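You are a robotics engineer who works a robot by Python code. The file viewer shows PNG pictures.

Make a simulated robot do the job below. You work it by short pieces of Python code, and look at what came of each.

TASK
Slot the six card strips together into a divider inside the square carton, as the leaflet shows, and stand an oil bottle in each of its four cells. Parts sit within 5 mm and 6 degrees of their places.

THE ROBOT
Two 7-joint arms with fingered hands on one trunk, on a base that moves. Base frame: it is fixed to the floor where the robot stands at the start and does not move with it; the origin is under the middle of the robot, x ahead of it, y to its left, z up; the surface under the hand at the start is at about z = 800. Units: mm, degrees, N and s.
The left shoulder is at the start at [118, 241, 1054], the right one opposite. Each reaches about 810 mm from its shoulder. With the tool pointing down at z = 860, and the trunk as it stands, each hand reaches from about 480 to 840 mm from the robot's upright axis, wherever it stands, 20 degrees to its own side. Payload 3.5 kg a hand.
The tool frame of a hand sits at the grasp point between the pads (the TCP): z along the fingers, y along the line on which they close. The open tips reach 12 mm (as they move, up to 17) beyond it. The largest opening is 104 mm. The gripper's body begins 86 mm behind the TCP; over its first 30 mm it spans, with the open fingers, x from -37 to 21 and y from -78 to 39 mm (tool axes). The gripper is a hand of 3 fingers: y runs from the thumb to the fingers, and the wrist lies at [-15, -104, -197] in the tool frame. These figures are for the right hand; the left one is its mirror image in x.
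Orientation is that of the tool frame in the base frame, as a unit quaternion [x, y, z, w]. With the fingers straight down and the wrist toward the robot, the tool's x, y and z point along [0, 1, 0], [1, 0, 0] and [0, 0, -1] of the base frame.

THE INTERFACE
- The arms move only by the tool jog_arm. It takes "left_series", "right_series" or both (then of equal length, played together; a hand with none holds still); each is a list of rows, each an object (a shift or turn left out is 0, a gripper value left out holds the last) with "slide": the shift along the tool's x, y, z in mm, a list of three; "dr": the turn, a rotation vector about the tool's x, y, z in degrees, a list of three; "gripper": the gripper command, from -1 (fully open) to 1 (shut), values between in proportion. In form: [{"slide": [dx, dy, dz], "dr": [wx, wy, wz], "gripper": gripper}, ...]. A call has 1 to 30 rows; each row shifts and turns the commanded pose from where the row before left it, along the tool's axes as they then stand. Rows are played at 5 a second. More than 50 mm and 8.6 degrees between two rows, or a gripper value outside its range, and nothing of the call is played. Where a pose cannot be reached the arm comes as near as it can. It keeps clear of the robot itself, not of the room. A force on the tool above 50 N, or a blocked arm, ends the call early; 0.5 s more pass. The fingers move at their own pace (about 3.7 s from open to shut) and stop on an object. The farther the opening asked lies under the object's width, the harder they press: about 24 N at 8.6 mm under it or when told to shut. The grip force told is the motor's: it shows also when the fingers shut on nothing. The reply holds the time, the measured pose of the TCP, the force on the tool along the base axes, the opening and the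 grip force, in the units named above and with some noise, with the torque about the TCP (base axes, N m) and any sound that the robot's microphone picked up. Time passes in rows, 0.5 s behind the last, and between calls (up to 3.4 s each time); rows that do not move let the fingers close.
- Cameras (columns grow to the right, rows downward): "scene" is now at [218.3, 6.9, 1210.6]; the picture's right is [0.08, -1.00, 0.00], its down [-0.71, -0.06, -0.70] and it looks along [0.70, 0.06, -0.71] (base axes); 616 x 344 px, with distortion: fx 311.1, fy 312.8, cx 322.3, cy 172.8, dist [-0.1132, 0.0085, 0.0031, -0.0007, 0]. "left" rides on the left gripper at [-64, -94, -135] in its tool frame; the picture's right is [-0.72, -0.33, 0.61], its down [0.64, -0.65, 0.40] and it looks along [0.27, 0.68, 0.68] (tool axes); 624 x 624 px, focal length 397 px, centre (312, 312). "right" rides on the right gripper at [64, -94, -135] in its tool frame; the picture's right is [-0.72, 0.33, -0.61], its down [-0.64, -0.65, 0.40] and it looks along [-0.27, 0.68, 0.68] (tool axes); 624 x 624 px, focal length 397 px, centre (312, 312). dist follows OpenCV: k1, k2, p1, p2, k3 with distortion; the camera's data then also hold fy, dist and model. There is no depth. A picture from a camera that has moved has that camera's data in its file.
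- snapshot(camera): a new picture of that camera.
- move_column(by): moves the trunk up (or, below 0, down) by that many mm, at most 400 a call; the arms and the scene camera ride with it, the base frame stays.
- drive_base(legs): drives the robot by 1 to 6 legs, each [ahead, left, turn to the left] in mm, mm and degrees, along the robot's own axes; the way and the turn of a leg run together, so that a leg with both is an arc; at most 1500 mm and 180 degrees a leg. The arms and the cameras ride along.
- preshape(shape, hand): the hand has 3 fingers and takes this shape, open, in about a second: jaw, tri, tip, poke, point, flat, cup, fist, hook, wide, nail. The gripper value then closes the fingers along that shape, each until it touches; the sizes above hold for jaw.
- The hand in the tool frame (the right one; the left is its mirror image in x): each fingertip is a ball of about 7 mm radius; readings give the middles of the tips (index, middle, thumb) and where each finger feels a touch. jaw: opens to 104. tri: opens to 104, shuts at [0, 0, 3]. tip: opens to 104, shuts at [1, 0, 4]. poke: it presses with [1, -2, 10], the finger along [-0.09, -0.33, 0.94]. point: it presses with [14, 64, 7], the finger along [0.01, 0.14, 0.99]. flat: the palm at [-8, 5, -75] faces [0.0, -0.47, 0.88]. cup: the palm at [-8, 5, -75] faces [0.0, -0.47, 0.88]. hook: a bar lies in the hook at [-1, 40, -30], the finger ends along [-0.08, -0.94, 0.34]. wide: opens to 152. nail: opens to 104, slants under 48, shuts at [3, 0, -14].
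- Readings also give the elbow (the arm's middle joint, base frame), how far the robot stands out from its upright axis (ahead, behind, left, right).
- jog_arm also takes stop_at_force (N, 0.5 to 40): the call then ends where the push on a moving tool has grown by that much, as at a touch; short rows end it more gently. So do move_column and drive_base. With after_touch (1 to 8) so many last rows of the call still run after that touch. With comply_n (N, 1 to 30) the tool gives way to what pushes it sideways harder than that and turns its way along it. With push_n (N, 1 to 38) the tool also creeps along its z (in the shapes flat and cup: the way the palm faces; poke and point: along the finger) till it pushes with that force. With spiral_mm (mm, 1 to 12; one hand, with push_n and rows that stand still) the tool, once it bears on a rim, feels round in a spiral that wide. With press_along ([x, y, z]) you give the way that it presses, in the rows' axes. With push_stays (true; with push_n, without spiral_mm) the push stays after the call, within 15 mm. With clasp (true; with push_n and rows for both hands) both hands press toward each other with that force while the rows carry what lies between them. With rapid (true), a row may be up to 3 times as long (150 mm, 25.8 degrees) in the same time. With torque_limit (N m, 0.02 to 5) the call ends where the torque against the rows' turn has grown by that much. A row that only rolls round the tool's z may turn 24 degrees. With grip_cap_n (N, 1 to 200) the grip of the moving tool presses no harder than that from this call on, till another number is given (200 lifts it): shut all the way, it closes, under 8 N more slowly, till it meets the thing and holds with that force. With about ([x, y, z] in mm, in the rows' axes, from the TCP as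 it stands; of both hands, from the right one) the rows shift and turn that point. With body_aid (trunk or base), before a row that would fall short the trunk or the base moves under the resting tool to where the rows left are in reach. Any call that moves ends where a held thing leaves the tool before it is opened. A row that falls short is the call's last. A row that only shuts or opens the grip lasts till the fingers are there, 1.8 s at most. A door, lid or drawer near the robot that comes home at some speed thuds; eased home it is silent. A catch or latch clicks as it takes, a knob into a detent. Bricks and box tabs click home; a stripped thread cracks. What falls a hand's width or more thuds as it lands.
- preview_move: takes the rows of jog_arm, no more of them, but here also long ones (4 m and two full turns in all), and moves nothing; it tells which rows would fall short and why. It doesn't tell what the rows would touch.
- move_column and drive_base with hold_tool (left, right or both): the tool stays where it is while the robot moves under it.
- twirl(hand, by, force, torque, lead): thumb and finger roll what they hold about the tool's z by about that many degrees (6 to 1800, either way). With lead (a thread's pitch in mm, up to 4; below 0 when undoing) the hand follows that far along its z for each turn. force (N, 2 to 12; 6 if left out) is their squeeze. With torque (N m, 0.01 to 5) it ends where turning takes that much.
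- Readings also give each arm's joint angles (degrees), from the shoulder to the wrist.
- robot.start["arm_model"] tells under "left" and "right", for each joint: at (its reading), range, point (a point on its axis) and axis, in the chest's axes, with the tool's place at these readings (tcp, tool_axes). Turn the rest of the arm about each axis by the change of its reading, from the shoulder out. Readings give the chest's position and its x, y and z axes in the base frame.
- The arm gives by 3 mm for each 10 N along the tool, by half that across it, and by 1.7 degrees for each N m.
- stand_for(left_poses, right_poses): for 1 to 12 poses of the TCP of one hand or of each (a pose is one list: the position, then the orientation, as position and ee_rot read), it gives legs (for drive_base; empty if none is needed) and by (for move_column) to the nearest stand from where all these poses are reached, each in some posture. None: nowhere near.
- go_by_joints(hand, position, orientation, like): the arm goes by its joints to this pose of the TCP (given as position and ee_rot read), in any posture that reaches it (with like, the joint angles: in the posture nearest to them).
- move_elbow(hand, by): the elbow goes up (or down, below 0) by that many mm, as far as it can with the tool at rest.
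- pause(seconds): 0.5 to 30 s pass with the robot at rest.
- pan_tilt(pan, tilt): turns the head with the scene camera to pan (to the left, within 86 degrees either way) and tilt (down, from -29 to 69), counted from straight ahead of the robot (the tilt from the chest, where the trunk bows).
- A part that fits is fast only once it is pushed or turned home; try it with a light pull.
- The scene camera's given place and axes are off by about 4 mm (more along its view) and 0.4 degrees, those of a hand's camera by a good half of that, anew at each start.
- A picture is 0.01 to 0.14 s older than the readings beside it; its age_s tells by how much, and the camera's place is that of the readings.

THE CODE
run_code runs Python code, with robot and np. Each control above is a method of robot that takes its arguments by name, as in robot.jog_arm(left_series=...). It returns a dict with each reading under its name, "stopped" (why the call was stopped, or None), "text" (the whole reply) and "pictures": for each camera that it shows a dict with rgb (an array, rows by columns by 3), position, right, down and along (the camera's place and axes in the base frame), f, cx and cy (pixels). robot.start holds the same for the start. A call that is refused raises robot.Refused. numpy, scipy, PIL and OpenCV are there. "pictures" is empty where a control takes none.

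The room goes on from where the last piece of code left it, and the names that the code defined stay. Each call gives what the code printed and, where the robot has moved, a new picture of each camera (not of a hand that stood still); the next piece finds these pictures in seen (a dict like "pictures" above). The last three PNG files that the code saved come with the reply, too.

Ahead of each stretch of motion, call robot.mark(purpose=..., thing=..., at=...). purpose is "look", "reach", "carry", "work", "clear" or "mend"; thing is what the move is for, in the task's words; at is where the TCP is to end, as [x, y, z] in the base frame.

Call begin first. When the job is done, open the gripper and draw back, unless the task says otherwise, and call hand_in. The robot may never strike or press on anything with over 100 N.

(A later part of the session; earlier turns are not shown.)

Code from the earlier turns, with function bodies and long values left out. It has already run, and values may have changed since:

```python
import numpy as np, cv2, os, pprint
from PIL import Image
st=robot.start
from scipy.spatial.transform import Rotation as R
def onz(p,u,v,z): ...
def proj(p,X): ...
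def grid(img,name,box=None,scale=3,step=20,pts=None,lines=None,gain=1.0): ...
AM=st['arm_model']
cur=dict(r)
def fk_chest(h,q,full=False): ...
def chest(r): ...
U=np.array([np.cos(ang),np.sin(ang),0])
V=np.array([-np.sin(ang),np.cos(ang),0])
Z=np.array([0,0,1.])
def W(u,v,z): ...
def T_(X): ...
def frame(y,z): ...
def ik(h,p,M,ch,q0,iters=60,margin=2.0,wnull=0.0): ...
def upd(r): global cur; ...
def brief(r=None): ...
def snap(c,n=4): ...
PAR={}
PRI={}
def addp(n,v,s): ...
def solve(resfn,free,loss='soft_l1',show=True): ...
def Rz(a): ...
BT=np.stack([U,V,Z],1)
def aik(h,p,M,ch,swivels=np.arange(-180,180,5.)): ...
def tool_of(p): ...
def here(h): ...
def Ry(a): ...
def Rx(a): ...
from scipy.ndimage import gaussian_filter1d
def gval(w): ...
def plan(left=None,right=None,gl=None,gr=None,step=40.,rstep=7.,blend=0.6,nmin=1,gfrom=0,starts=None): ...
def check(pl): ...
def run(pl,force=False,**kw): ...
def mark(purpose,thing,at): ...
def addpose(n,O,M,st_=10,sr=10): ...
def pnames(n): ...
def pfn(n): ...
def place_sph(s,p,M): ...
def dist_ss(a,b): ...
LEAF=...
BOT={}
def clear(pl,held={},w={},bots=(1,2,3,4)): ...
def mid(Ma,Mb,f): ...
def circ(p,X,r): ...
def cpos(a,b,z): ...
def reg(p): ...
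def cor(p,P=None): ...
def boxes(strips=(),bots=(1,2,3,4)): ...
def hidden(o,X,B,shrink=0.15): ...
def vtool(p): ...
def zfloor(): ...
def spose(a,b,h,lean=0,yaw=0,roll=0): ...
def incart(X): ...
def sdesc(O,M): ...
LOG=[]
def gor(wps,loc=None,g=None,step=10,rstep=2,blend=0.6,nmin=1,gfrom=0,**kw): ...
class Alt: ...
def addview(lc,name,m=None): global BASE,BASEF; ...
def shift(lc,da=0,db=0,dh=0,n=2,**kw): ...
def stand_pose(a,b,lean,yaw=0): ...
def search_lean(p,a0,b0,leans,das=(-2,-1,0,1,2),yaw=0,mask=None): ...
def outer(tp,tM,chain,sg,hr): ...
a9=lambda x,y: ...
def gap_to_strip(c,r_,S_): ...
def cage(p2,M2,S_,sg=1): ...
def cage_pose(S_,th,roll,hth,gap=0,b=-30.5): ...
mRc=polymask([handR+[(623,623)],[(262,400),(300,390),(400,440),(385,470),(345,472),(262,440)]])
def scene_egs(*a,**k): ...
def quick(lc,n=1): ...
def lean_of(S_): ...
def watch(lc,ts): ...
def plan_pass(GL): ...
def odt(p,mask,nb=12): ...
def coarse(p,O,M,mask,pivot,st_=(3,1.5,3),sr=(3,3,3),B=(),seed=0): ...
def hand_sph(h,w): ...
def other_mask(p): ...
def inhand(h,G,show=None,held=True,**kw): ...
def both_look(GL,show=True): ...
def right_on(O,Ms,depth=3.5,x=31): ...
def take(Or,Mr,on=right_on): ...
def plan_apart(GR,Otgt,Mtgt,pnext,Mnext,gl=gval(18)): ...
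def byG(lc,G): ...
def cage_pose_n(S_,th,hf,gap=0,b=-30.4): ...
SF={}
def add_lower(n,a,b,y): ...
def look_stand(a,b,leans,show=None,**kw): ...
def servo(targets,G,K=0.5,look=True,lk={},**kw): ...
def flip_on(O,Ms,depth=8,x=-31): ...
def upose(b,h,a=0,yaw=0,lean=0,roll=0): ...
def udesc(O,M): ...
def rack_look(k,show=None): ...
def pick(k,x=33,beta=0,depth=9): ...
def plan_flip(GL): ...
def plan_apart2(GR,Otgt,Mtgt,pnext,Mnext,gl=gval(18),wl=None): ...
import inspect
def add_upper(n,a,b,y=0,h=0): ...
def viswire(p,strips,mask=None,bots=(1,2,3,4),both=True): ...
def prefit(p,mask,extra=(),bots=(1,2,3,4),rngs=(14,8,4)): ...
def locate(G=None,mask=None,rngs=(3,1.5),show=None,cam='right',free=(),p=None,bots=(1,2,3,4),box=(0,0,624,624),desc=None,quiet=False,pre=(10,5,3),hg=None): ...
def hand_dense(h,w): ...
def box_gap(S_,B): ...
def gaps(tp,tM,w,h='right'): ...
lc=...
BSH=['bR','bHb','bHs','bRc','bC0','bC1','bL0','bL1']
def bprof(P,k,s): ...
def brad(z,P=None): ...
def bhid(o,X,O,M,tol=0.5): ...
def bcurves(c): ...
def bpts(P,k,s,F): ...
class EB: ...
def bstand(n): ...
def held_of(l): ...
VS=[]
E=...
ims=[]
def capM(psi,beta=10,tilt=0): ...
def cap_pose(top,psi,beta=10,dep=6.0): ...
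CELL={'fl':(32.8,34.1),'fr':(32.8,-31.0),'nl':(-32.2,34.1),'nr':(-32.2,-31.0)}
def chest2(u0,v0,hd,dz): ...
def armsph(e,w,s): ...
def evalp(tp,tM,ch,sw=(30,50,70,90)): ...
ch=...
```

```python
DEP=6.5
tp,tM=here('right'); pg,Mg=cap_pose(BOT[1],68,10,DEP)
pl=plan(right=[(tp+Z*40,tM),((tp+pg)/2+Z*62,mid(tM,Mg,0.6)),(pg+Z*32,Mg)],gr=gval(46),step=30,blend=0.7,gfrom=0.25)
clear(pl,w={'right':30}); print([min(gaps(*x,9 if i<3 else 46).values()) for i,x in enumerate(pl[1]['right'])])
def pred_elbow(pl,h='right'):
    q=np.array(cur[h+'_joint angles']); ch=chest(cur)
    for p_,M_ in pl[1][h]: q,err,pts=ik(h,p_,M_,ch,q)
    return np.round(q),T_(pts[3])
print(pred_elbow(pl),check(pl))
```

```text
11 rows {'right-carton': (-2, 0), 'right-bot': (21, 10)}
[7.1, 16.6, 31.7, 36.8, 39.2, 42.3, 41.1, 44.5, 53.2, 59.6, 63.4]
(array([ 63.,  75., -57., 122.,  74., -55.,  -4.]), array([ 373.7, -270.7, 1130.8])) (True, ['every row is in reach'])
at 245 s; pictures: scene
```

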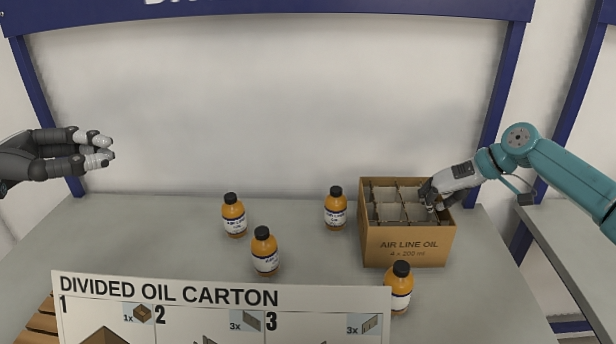

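```python
mark('reach','oil bottle',pg); r=run(pl); brief()
def hmask(p,w,mg=1.5):
    q=cor(p); tp,tM=tool_of(p); S_=place_sph(hand_dense('right',w)[7:],tp,tM); m=np.zeros((624,624),np.uint8)
    for s in S_: cv2.fillPoly(m,[circ(p,s[:3],s[3]+mg).round().astype(np.int32)],1)
    k=mRc.copy(); k[:,:365]=False
    return (m>0)|k
def bot_look(n,p=None,show=None,rngs=(12,6,3,1.5),pose0=None,w=None,tilt=0.15,st_=3,others=()):
    p=p or snap('right'); m=hmask(p,cur['right_grip_width'] if w is None else w); O,M=pose0 or bstand(n)(PAR)
    top=O+M[:,2]*107; addpose('bt',top,M,st_,tilt)
    def fn(P): t_,M_=pfn('bt')(P); return t_-M_[:,2]*107,M_
    B=boxes([f(PAR) for f in SF.values()],()); fr=[x for x in pnames('bt') if x!='bt_r2']
    for rg in rngs:
        e=EB(p,fn,B,rg,m,others=others,kinds=(0,1,2,3,5) if rg>4 else (0,1,2,3,5)); solve(lambda P:e.res(P)/max(1,rg/3),fr,loss='cauchy',show=False)
    e.prune(1.0); solve(e.res,fr,show=True); O,M=fn(PAR); tp,tM=tool_of(p)
    print('n',len(e.px),'cap top in tool',tM.T@(O+M[:,2]*114-tp),'axis in tool',np.round(tM.T@M[:,2],3).tolist(),'uvz',T_(O),'tilt',np.round(np.degrees(M[:,2]@BT)[:2],2).tolist())
    if show:
        cs,_=cv2.findContours(m.astype(np.uint8),cv2.RETR_LIST,cv2.CHAIN_APPROX_SIMPLE)
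        grid(p['rgb'],show,(60,230,440,560),3.4,0,pts=e.px,lines=e.lines+[c[:,0].astype(float) for c in cs if len(c)>2],gain=1.3)
    return O,M,(tp,tM),p
Ob,Mb,T0,pb1=bot_look(1,show='a.png')
```

```text
t 247.7 stopped None chest [139.1, 137.9, 1180.9] base [82.3, 140.3, 0.2]
left uvz [ 470.   446.5 1201.6] F [0.2, 0.2, -0.2] w 16.1 gf 0.0 q [91.1, 66.3, -72.4, 121.6, 75.7, -19.5, 100.6] elbow [  49.1  710.3 1166.8] tips [[-6.1, 15.8, 4.0], [11.1, 15.4, 3.8], [-0.4, -16.5, 3.5]]
right uvz [572.2  63.9 941.8] F [-0.1, -0.4, 0.2] w 44.7 gf 0.1 q [60.3, 74.0, -54.4, 121.8, 73.2, -56.4, -3.5] elbow [ 373.9 -266.4 1123.6] tips [[5.5, 29.6, 4.6], [-11.7, 30.2, 4.3], [0.6, -31.1, 2.7]]
right joints allow a turn about the tool's z of [150.0, -180.0]
rms 0.68 bt_t0=-0.89(2.01) bt_t1=-7.52(0.24) bt_t2=-5.19(2.56) bt_r0=0.03(0.14) bt_r1=0.00(0.15)
n 10 cap top in tool [-2.8 -7.5 35.7] axis in tool [-0.171, -0.001, -0.985] uvz [577.9  50.9 795.1] tilt [0.01, -0.03]
at 248 s; pictures: scene, right, a.png
```

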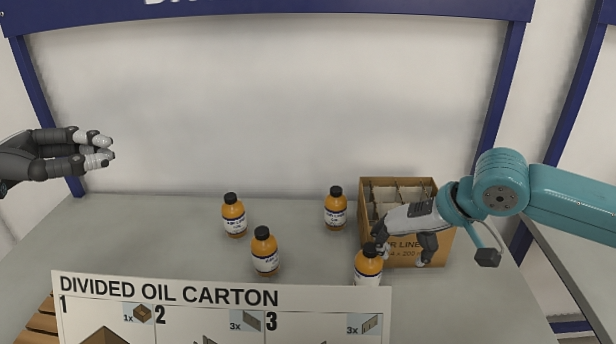

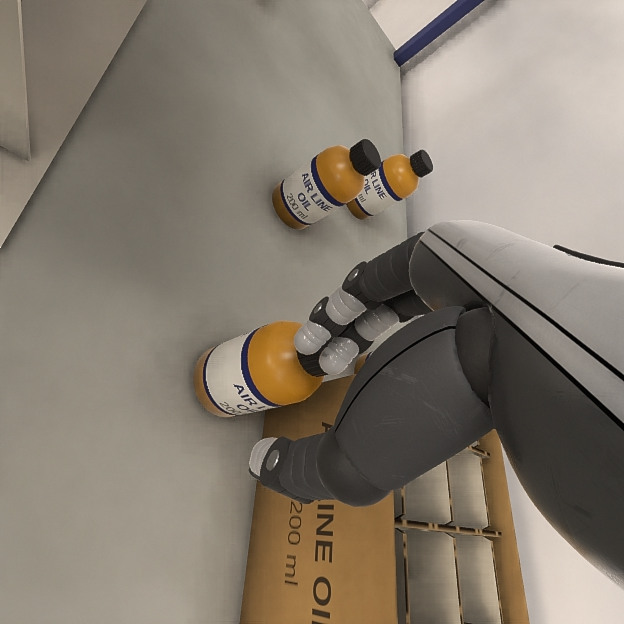

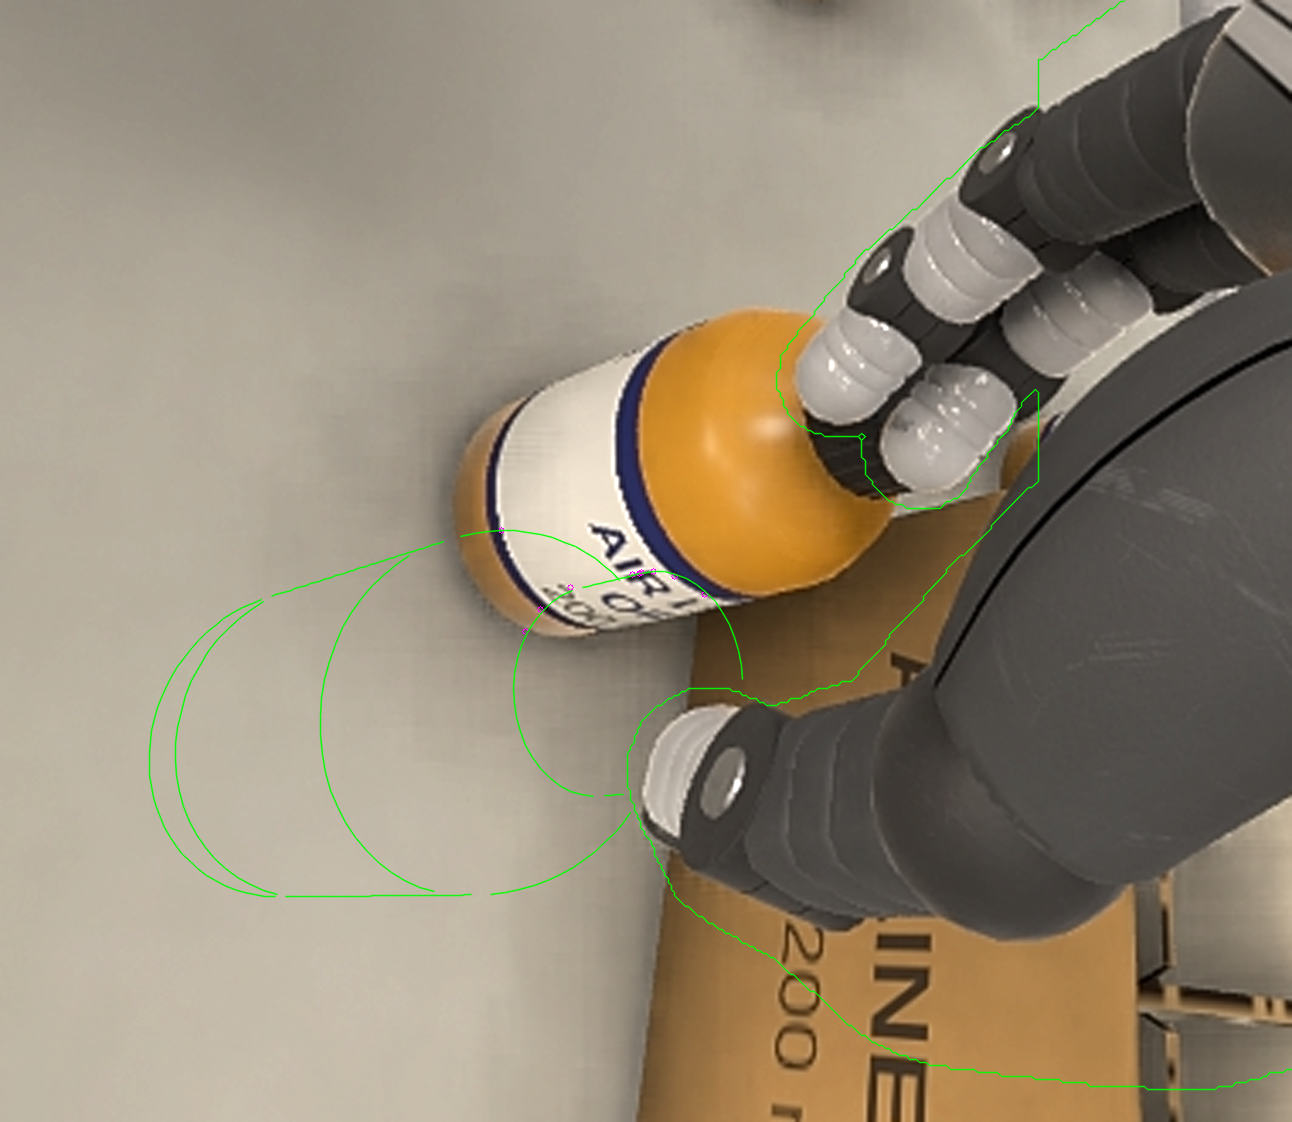

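```python
print(r['text'][-700:]); print([k for k in r if k not in st])
print([np.round(T_(x[0])).tolist() for x in pl[1]['right']])
A=snap('scene',6); Lp=snap('left',4)
X=onz(cor(A),369.5,247,914.3); print(T_(X))
X=onz(cor(pb1),60+760/3.4,230+455/3.4,800.3+74); print(T_(X))
u_,v_,_=T_(X); addp('B1u',u_,5); addp('B1v',v_,5)
Ob,Mb,T0,pb1=bot_look(1,p=pb1,show='a.png')
def botlines(p,poses): return sum([EB(p,(lambda P,x=x:x),(),1).lines for x in poses],[])
SPs=[f(PAR) for f in SF.values()]
grid(A['rgb'],'b.png',(200,140,520,344),4,0,lines=viswire(A,SPs,None,())+botlines(A,[bstand(n)(PAR) for n in BOT]),gain=1.2)
grid(Lp['rgb'],'c.png',(130,380,624,624),2.8,0,lines=viswire(Lp,SPs,None,())+botlines(Lp,[bstand(n)(PAR) for n in BOT]),gain=1.2)
```

```text
]
right_ee_rot: [0.368, 0.926, -0.031, 0.079]
right_contact_force: [-0.1, -0.4, 0.2]
right_ft_torque: [0.01, 0.0, -0.03]
right_grip_width: 44.7
right_grasp_force: 0.1
right_shape: jaw
right_fingertips: [[5.5, 29.6, 4.6], [-11.7, 30.2, 4.3], [0.6, -31.1, 2.7]]
right_joint angles: [60.3, 74.0, -54.4, 121.8, 73.2, -56.4, -3.5]
right_elbow: [252.2, -383.6, 1123.6]
right joints allow a turn about the tool's z of: [150.0, -180.0]
trunk travel left (down, up): [-275.0, 479.0]
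robot x, y, heading: [82.3, 140.3, 0.2]
stands out: [568.0, 240.0, 575.0, 595.0]
chest position: [139.1, 137.9, 1180.9]
chest axes: [[0.9889, 0.0, -0.1485], [0.0, 1.0, 0.0], [0.1485, 0.0, 0.9889]]
head pan, tilt: [-20.0, 32.0]
["right joints allow a turn about the tool's z of"]
[[734.0, -45.0, 932.0], [733.0, -44.0, 946.0], [726.0, -39.0, 961.0], [705.0, -26.0, 970.0], [681.0, -10.0, 975.0], [657.0, 6.0, 976.0], [633.0, 21.0, 969.0], [609.0, 36.0, 959.0], [592.0, 48.0, 951.0], [580.0, 55.0, 945.0], [574.0, 59.0, 943.0]]
[621.6 111.1 914.3]
[621.6 107.7 874.3]
rms 1.04 bt_t0=-7.58(0.41) bt_t1=1.42(0.11) bt_t2=7.25(0.45) bt_r0=-0.09(0.08) bt_r1=-9.95(0.12)
n 123 cap top in tool [-16.6  56.6  25.5] axis in tool [-0.043, -0.118, -0.992] uvz [631.3 112.8 809.1] tilt [-9.27, -3.5]
at 248 s; pictures: a.png, b.png, c.png
```

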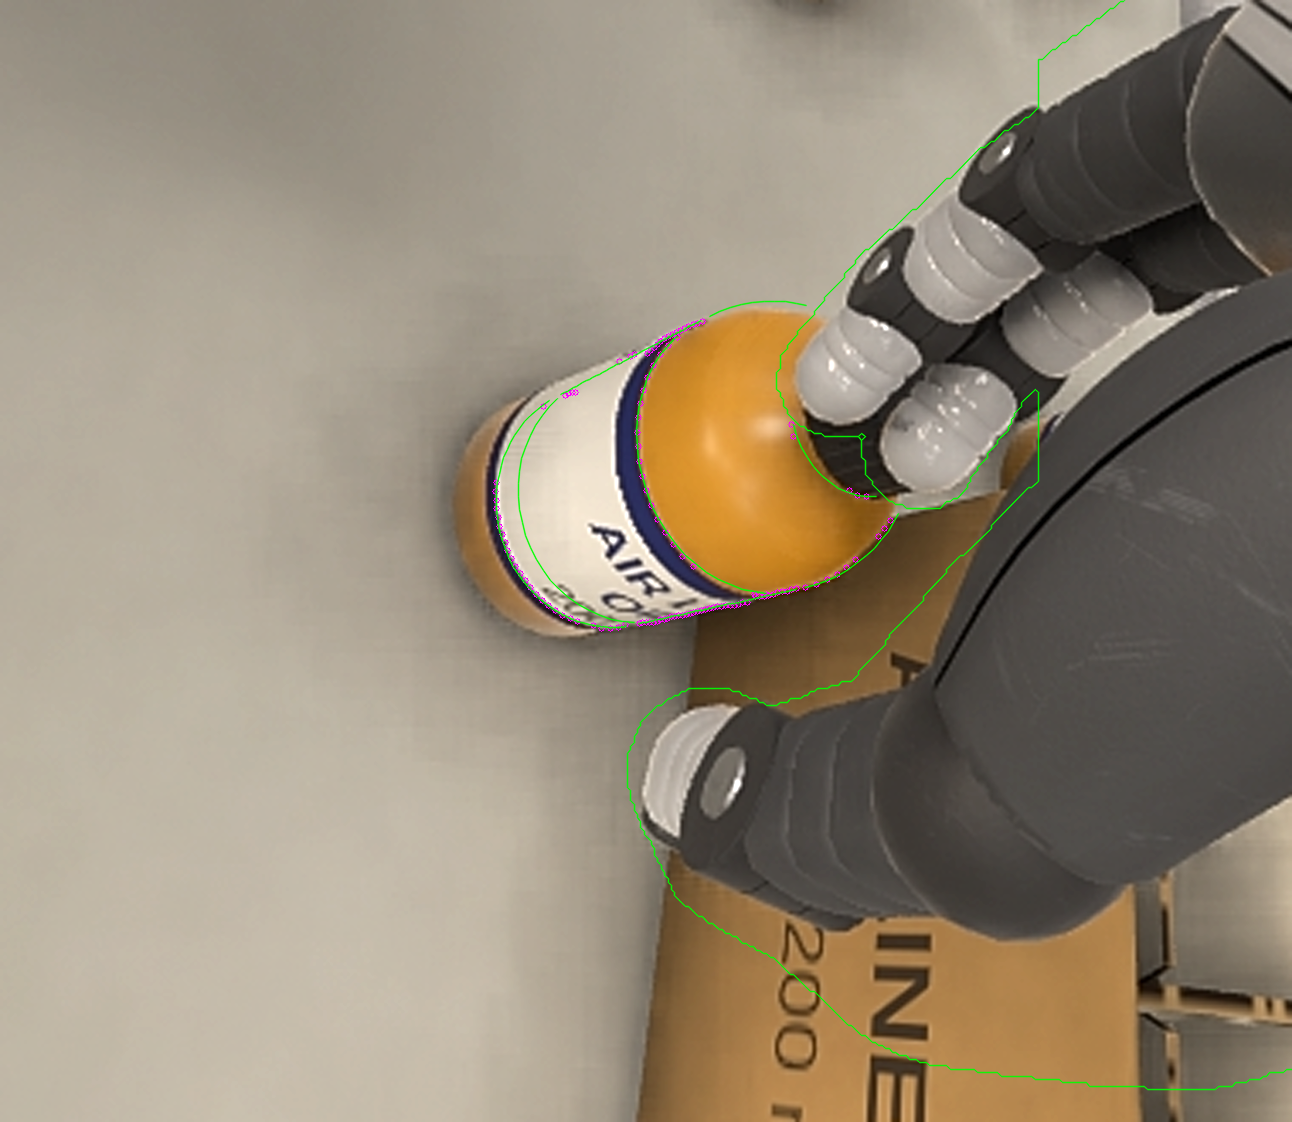

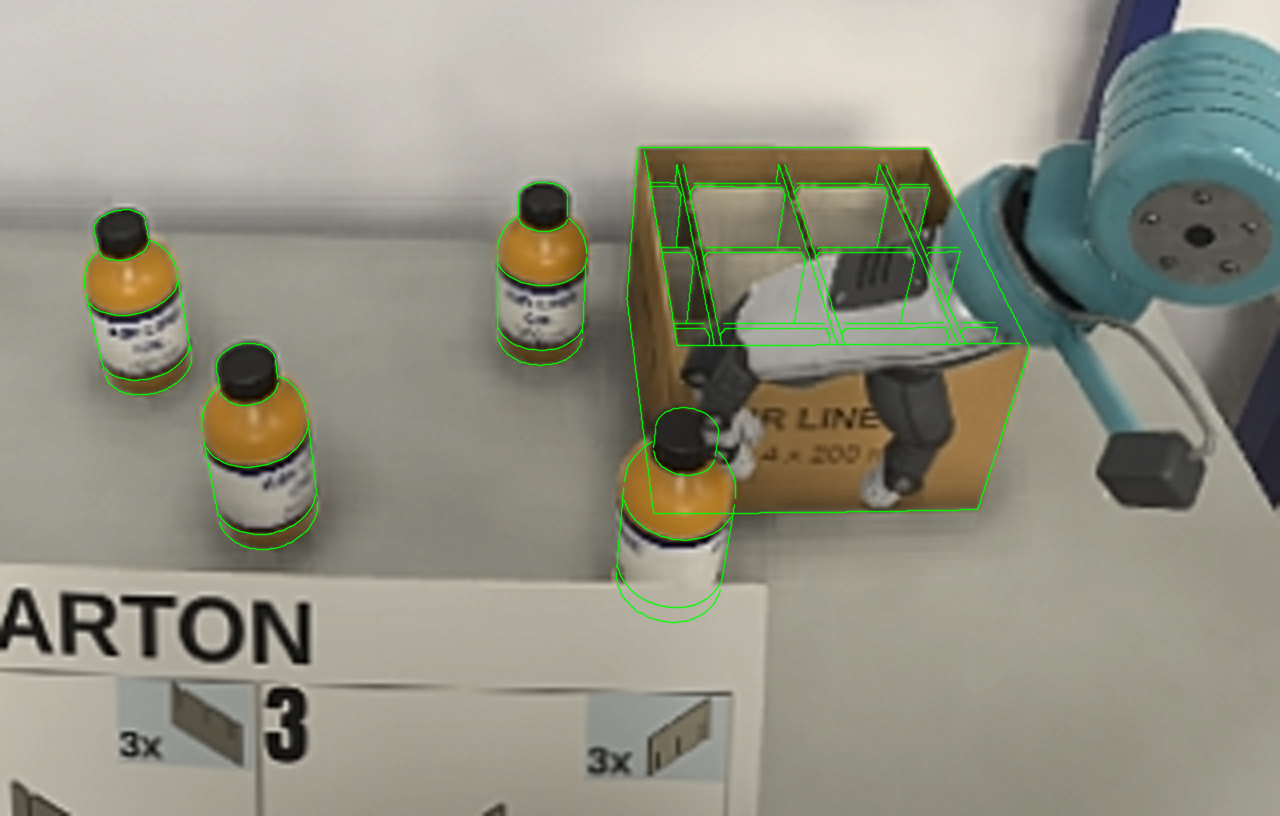

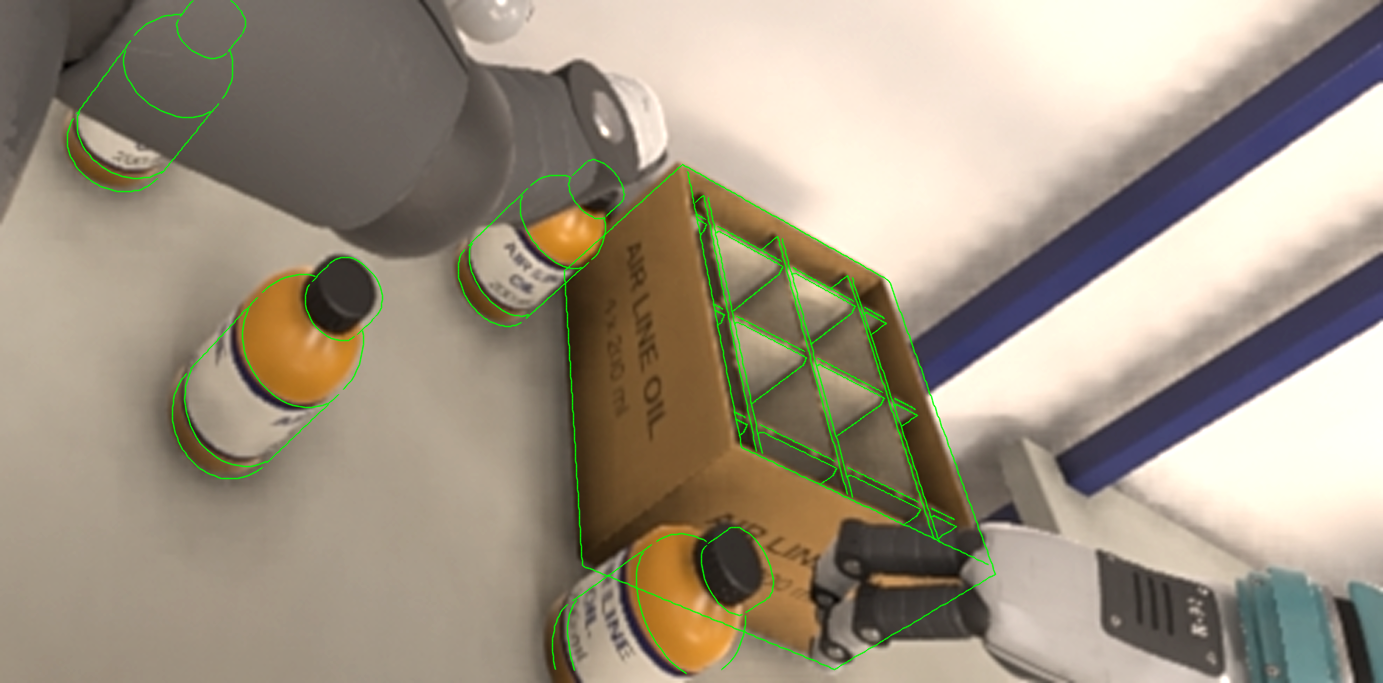

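```python
src=inspect.getsource(EB.__init__)
import textwrap
src=textwrap.dedent(src).replace("""        if k==5:
            up=np.sign(((proj(q,X[idx]+M[:,2])-uv[idx])*n[idx]).sum(1)); gr=(g3[...,0]-g3[...,2])*up[:,None]
""","""        if k in(4,5):
            up=np.sign(((proj(q,X[idx]+M[:,2])-uv[idx])*n[idx]).sum(1)); gr=(g3[...,0]-g3[...,2])*up[:,None]*(1 if k==5 else -1)
        elif k in(0,2,3):
            inw=np.sign(((proj(q,O+M[:,2]*{0:20,2:70,3:106.5}[k])-uv[idx])*n[idx]).sum(1))[:,None]
            gr=-g3.mean(2)*inw if k==3 else (g3[...,0]-g3[...,2])*inw
""")
assert 'inw' in src
exec(src.replace('def __init__','def _ebinit')); EB.__init__=_ebinit
KK=(0,1,2,3,4,5)
B1new=(621.5,111); PAR['B1u'],PAR['B1v']=576,58.2; PRI['B1u']=(576,3); PRI['B1v']=(58.2,3)
for rg in(4,3,1.5):
    E=[EB(l['p'],bstand(n),boxes(held_of(l),())[:5]+boxes(held_of(l),())[6:6+len(held_of(l))],rg,mRc,kinds=KK) for l in VS for n in BOT]; E=[e for e in E if e.it]
    solve(lambda P:np.concatenate([e.res(P) for e in E])/max(1,rg/3),BSH+['bF']+[f'B{n}{c}' for n in BOT for c in'uv'],loss='cauchy',show=rg<2)
addp('B1u',B1new[0],5); addp('B1v',B1new[1],5)
def bot_look(n,p=None,show=None,rngs=(10,6,3,1.5),pose0=None,w=None,tilt=0,st_=3,others=(),box=(60,230,440,560)):
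    p=p or snap('right'); m=hmask(p,cur['right_grip_width'] if w is None else w); O,M=pose0 or bstand(n)(PAR)
    top=O+M[:,2]*107; addpose('bt',top,M,st_,tilt or 1)
    def fn(P): t_,M_=pfn('bt')(P); return t_-M_[:,2]*107,M_
    B=boxes([f(PAR) for f in SF.values()],())
    for rg in rngs:
        fr=['bt_t0','bt_t1']+(['bt_t2'] if rg<4 or tilt else [])+(['bt_r0','bt_r1'] if tilt else [])
        e=EB(p,fn,B,rg,m,others=others,kinds=KK if rg<4 else (0,2,3,4,5)); solve(lambda P:e.res(P)/max(1,rg/2),fr,loss='soft_l1' if rg>4 else 'cauchy',show=False)
    e.prune(1.0); solve(e.res,fr,show=True); O,M=fn(PAR); tp,tM=tool_of(p)
    print('n',len(e.px),'cap top in tool',tM.T@(O+M[:,2]*114-tp),'axis in tool',np.round(tM.T@M[:,2],3).tolist(),'uvz',T_(O),'tilt',np.round(np.degrees(M[:,2]@BT)[:2],2).tolist())
    if show: grid(p['rgb'],show,box,3.0,0,pts=e.px,lines=e.lines,gain=1.3)
    return O,M,(tp,tM),p
Ob,Mb,T0,pb1=bot_look(1,p=pb1,show='a.png')
```

```text
rms 1.37 bR=27.98(0.02) bHb=73.76(0.18) bHs=23.46(0.28) bRc=15.09(0.02) bC0=98.83(0.06) bC1=113.76(0.05) bL0=15.61(0.07) bL1=67.54(0.05) bF=4.77(0.12) B1u=575.97(0.02) B1v=58.19(0.06) B2u=813.49(0.08) B2v=174.79(0.11) B3u=664.02(0.02) B3v=329.53(0.09) B4u=780.27(0.04) B4v=427.82(0.11)
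rms 0.78 bt_t0=-0.42(0.16) bt_t1=-1.83(0.04) bt_t2=2.55(0.22)
n 190 cap top in tool [-22.7  63.   31.3] axis in tool [-0.171, -0.0, -0.985] uvz [621.8 109.1 802.8] tilt [0.0, 0.0]
at 248 s; pictures: a.png
```

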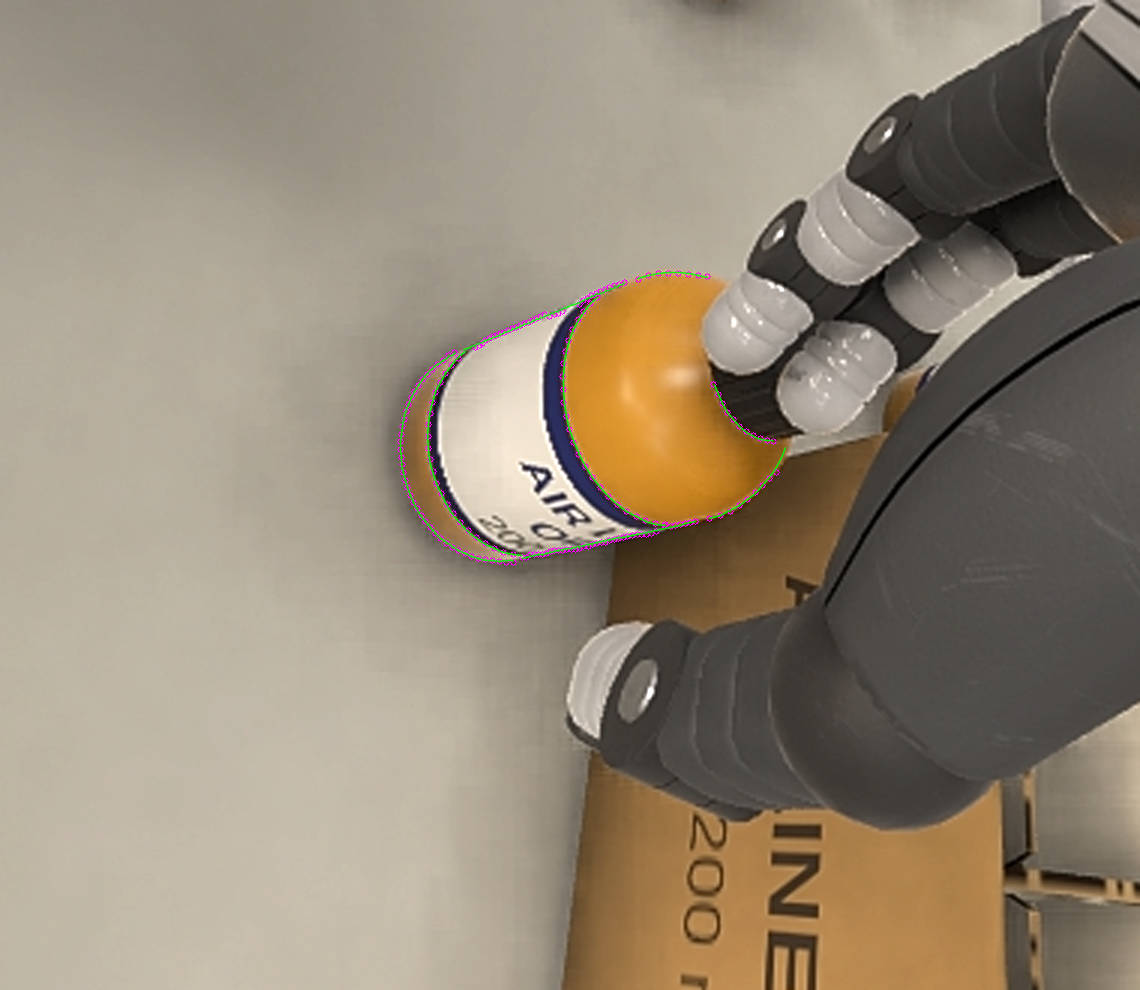

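```python
BOT[1]=Ob+Z*113; PAR['B1u'],PAR['B1v']=T_(Ob)[:2]
pg,Mg=cap_pose(BOT[1],66,10,DEP); print(gaps(pg,Mg,46))
pl=plan(right=[(pg+Z*31,Mg),(pg+Z*18,Mg)],step=20,blend=0.4,starts={'right':T0}); clear(pl)
mark('reach','oil bottle',pg); r=run(pl)
Ob,Mb,T0,pb1=bot_look(1,show='a.png',pose0=(Ob,Mb))
```

```text
{'wa-': 25.6, 'wb-': 152.2, 'wa+': 198.1, 'wb+': 25.6, 'far': 173.4, 'near': 50.4, 'mid': 110.8, 'xm': 81.3, 'xl': 48.2, 'xr': 131.0}
8 rows {'right-leaf': (62, 7), 'right-carton': (26, 7), 'right-bot': (16, 7)}
rms 1.01 bt_t0=1.48(0.08) bt_t1=0.58(0.02) bt_t2=-1.44(0.14)
n 224 cap top in tool [ 0.6  1.8 14. ] axis in tool [-0.171, 0.0, -0.985] uvz [622.9 110.2 801.4] tilt [0.0, 0.0]
at 250 s; pictures: scene, right, a.png
```

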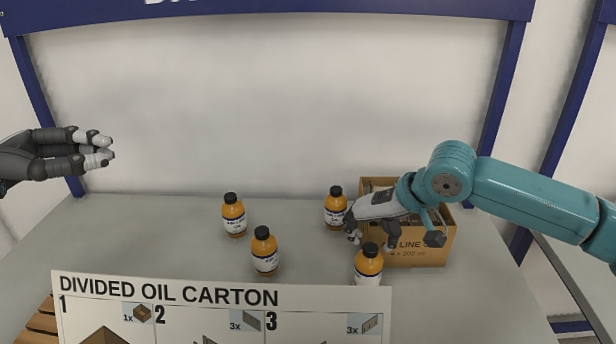

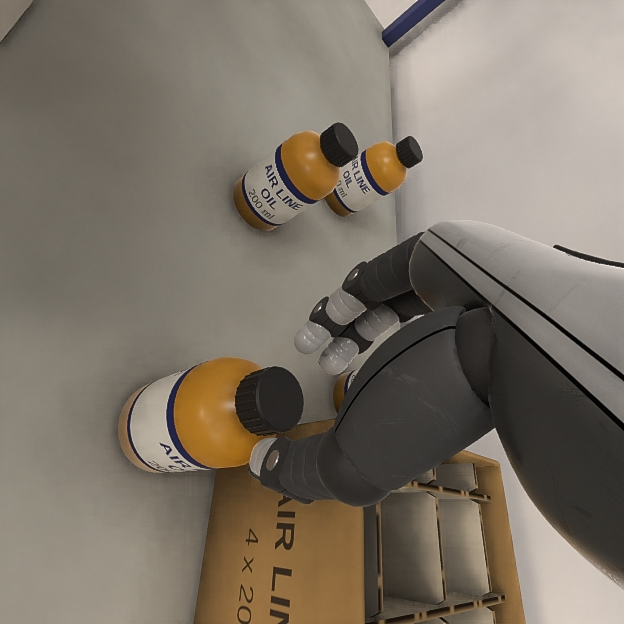

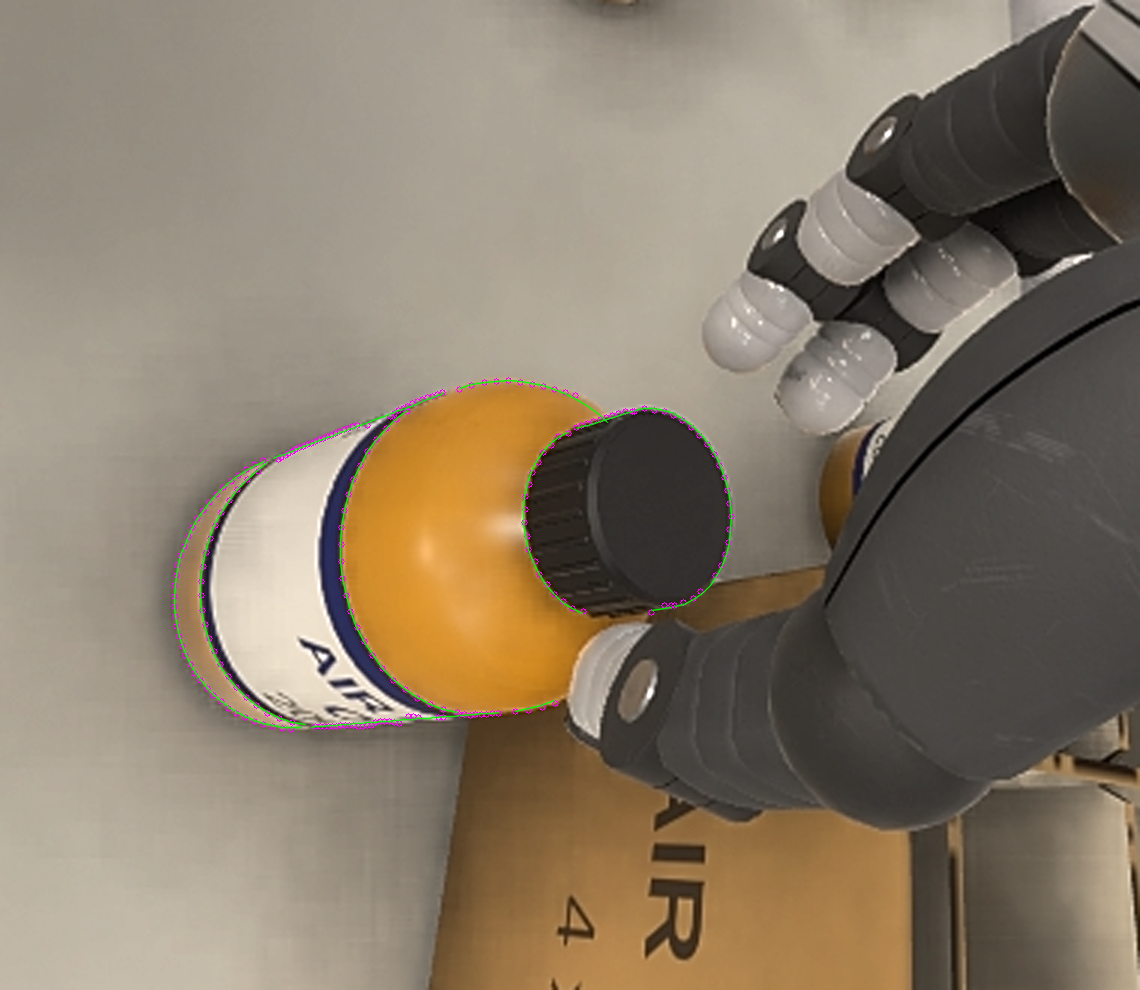

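```python
def grab(n,Ob,T0,psi,beta=10):
    pg,Mg=cap_pose(Ob+Z*113.8,psi,beta,DEP); mark('reach','oil bottle',pg)
    r=run(plan(right=[(pg,Mg)],gr=gval(38),step=6,starts={'right':T0}),stop_at_force=3); assert not r['stopped']
    Ob2,Mb,T0,_=bot_look(n,pose0=(Ob,np.eye(3)),rngs=(6,3,1.5),show='b.png')
    d=T0[1].T@(cap_pose(Ob2+Z*113.8,psi,beta,DEP)[0]-T0[0]); print('trim',d); assert np.linalg.norm(d)<4.5
    upd(robot.jog_arm(right_series=[{'slide':[float(v) for v in d*0.7]},{'gripper':1}],grip_cap_n=12))
    print(cur['right_grip_width'],cur['right_grasp_force'],cur.get('right_touch'),cur['right_contact_force'],cur['right_fingertips'])
    Ob2,Mb,T0,_=bot_look(n,pose0=(Ob2,np.eye(3)),tilt=3,show='a.png')
    return Ob2,Mb,T0
Ob,Mb,T0=grab(1,Ob,T0,66)
```

```text
rms 0.98 bt_t0=-0.87(0.08) bt_t1=0.77(0.03) bt_t2=0.74(0.14)
n 193 cap top in tool [-1.6 -0.3 -5.2] axis in tool [-0.171, 0.0, -0.985] uvz [621.8 110.6 802.1] tilt [0.0, 0.0]
trim [ 1.1 -0.  -1.9]
24.9 8.6 [[5.1, 11.9, 3.9], [-8.4, 11.3, 2.6], [-0.1, -15.3, 2.8]] [0.5, 1.0, -0.7] [[5.9, 16.5, 3.4], [-11.2, 16.0, 3.6], [-0.3, -22.0, 3.0]]
rms 0.83 bt_t0=-0.13(0.17) bt_t1=-1.00(0.06) bt_t2=0.72(0.22) bt_r0=-0.13(0.05) bt_r1=-0.07(0.06)
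n 187 cap top in tool [-2.6 -1.4 -3.7] axis in tool [-0.17, 0.0, -0.985] uvz [622.3 109.5 802.8] tilt [-0.11, 0.1]
at 253 s; pictures: scene, right, b.png, a.png
```

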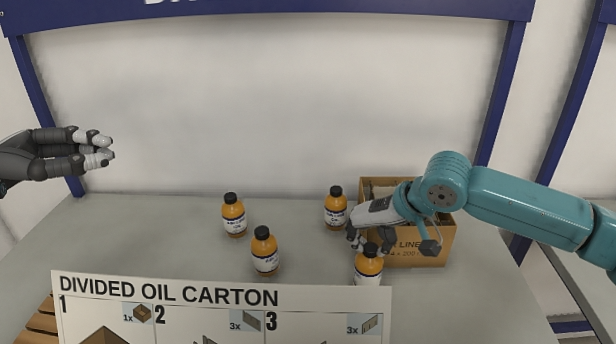

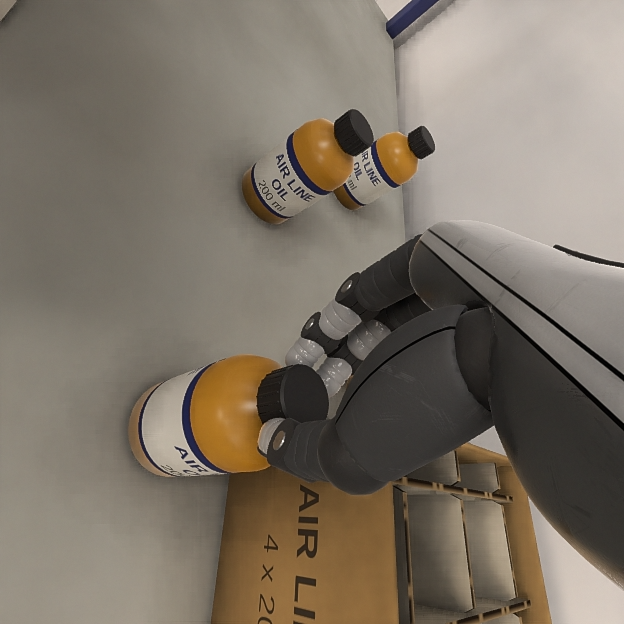

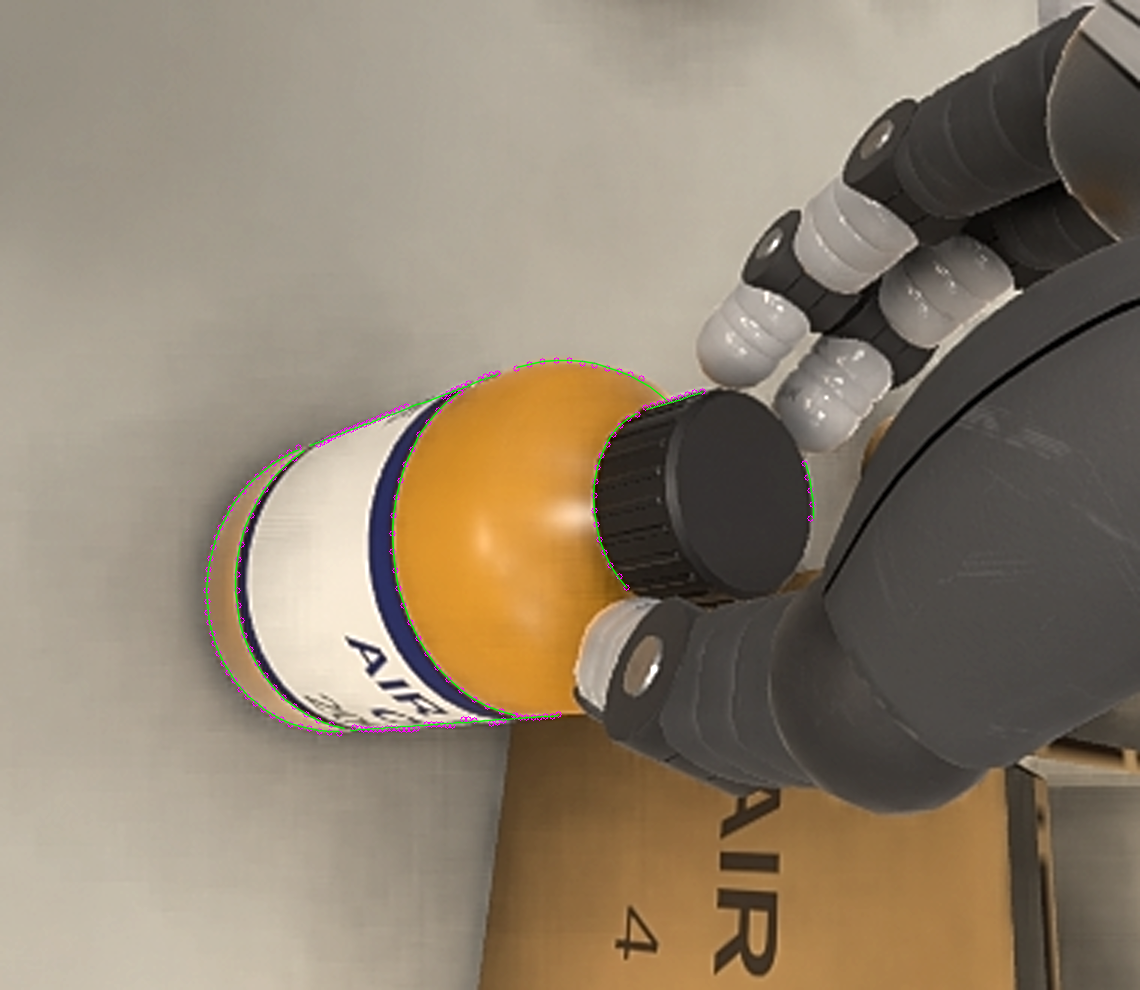

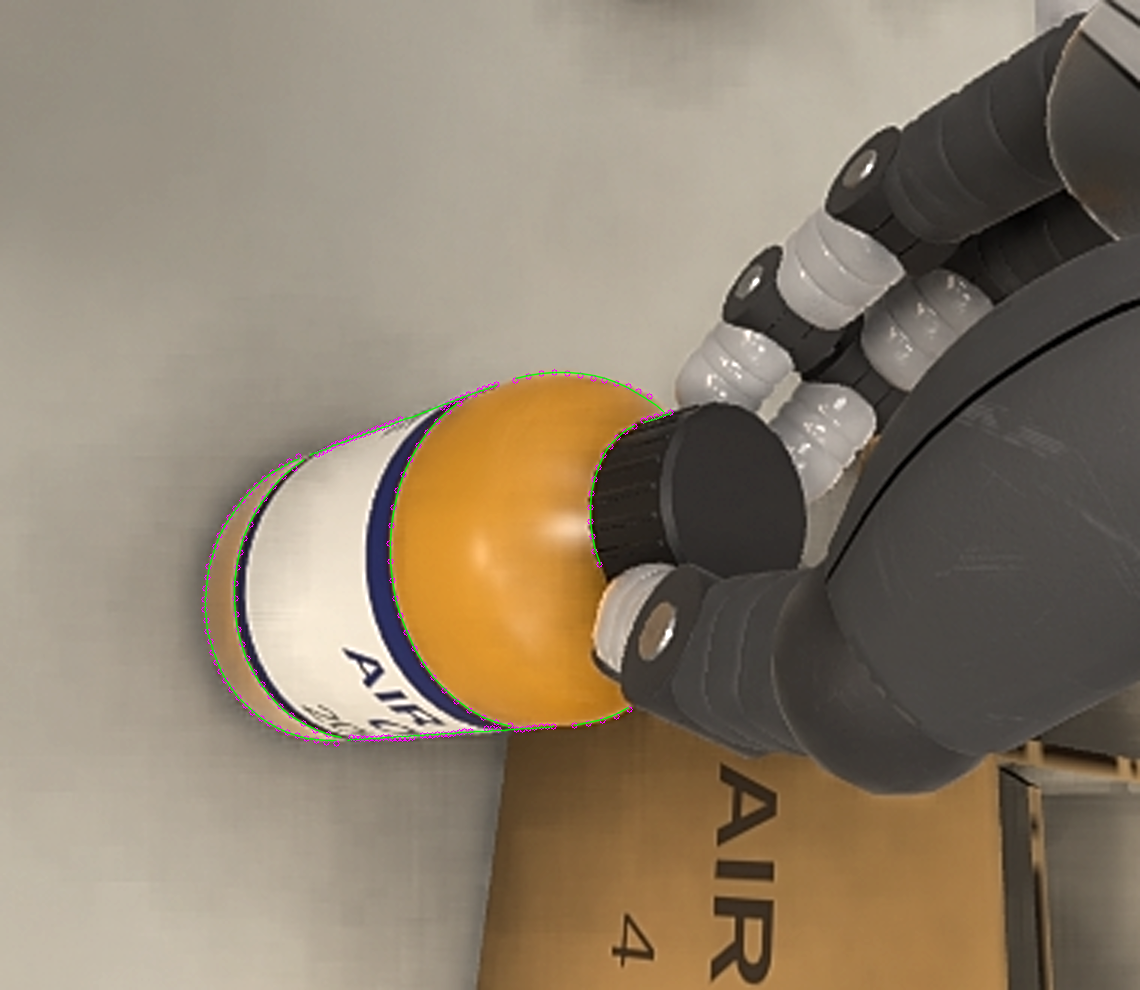

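```python
def toG(O,M,T): return (T[1].T@(O-T[0]),T[1].T@M)
BS=np.array([(r*np.cos(t),r*np.sin(t),z,rr_) for z,r,rr_ in((5,23,5),(25,18,10),(45,18,10),(70,18,10)) for t in np.arange(0,6.28,0.4)])
def btool(G,foot,psi,beta=10):
    M=capM(psi,beta); ax=M@G[1][:,2]; c=np.cross(ax,Z); s_=np.linalg.norm(c); M=R.from_rotvec(c/max(s_,1e-9)*np.arcsin(s_)).as_matrix()@M; return foot-M@G[0],M
def cellpos(c,h,da=0,db=0): return cpos(CELL[c][0]+da,CELL[c][1]+db,zfloor()+h)
def bgaps(pl,G,cart_only=True):
    B=boxes([f(PAR) for f in SF.values()],()); B=B[:4]+B[6:12]
    return [float(box_gap(place_sph(BS,p+M@G[0],M@G[1]),B).min()) for p,M in pl[1]['right']]
GB=toG(Ob,Mb,T0); PSI=46.5
tp,tM=T0; pe,Me=btool(GB,cellpos('nr',128),PSI)
pl=plan(right=[(tp+Z*100,tM),(tp+Z*158,mid(tM,Me,0.1)),(pe+Z*22,Me),(pe,Me)],step=28,blend=0.7,starts={'right':T0})
clear(pl,held={'right':(*GB,BS)},bots=(2,3,4)); print(bgaps(pl,GB)); ok=check(pl); print(ok,pred_elbow(pl))
assert min(bgaps(pl,GB))>12 and ok[0]
mark('carry','oil bottle',btool(GB,cellpos('nr',2),PSI)[0]); r=run(pl); brief()
```

```text
16 rows {'right-leaf': (55, 0), 'right-carton': (25, 0), 'rightobj-carton': (18, 4)}
[17.3, 17.3, 17.3, 17.3, 17.3, 17.4, 28.2, 35.4, 35.3, 34.3, 33.2, 32.5, 35.6, 31.2, 23.2, 18.9]
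(True, ['every row is in reach']) (array([ 81.,  62., -52.,  86.,  75., -73., -10.]), array([ 425.8, -219.6, 1144.4]))
t 256.6 stopped None chest [139.3, 139.0, 1180.0] base [82.3, 140.3, 0.2]
left uvz [ 470.3  446.4 1201.4] F [0.5, -0.2, 0.4] w 16.1 gf 0.1 q [91.2, 66.3, -72.4, 121.6, 75.8, -19.6, 100.6] elbow [  49.1  710.3 1166.8] tips [[-6.1, 15.8, 4.0], [11.1, 15.4, 3.8], [-0.4, -16.5, 3.5]]
right uvz [ 729.2   -8.9 1041.6] F [-0.4, 0.6, -2.2] w 23.6 gf 12.3 q [79.8, 61.9, -51.0, 86.1, 74.8, -73.6, -9.7] elbow [ 425.1 -217.8 1141.7] tips [[7.1, 16.0, 2.9], [-11.2, 16.0, 3.6], [-0.3, -22.0, 3.0]]
right_touch [[4.8, 12.4, 4.1], [-8.0, 11.3, 2.6], [0.6, -15.6, 2.4]]
right joints allow a turn about the tool's z of [160.0, -60.0]
at 257 s; pictures: scene, right
```

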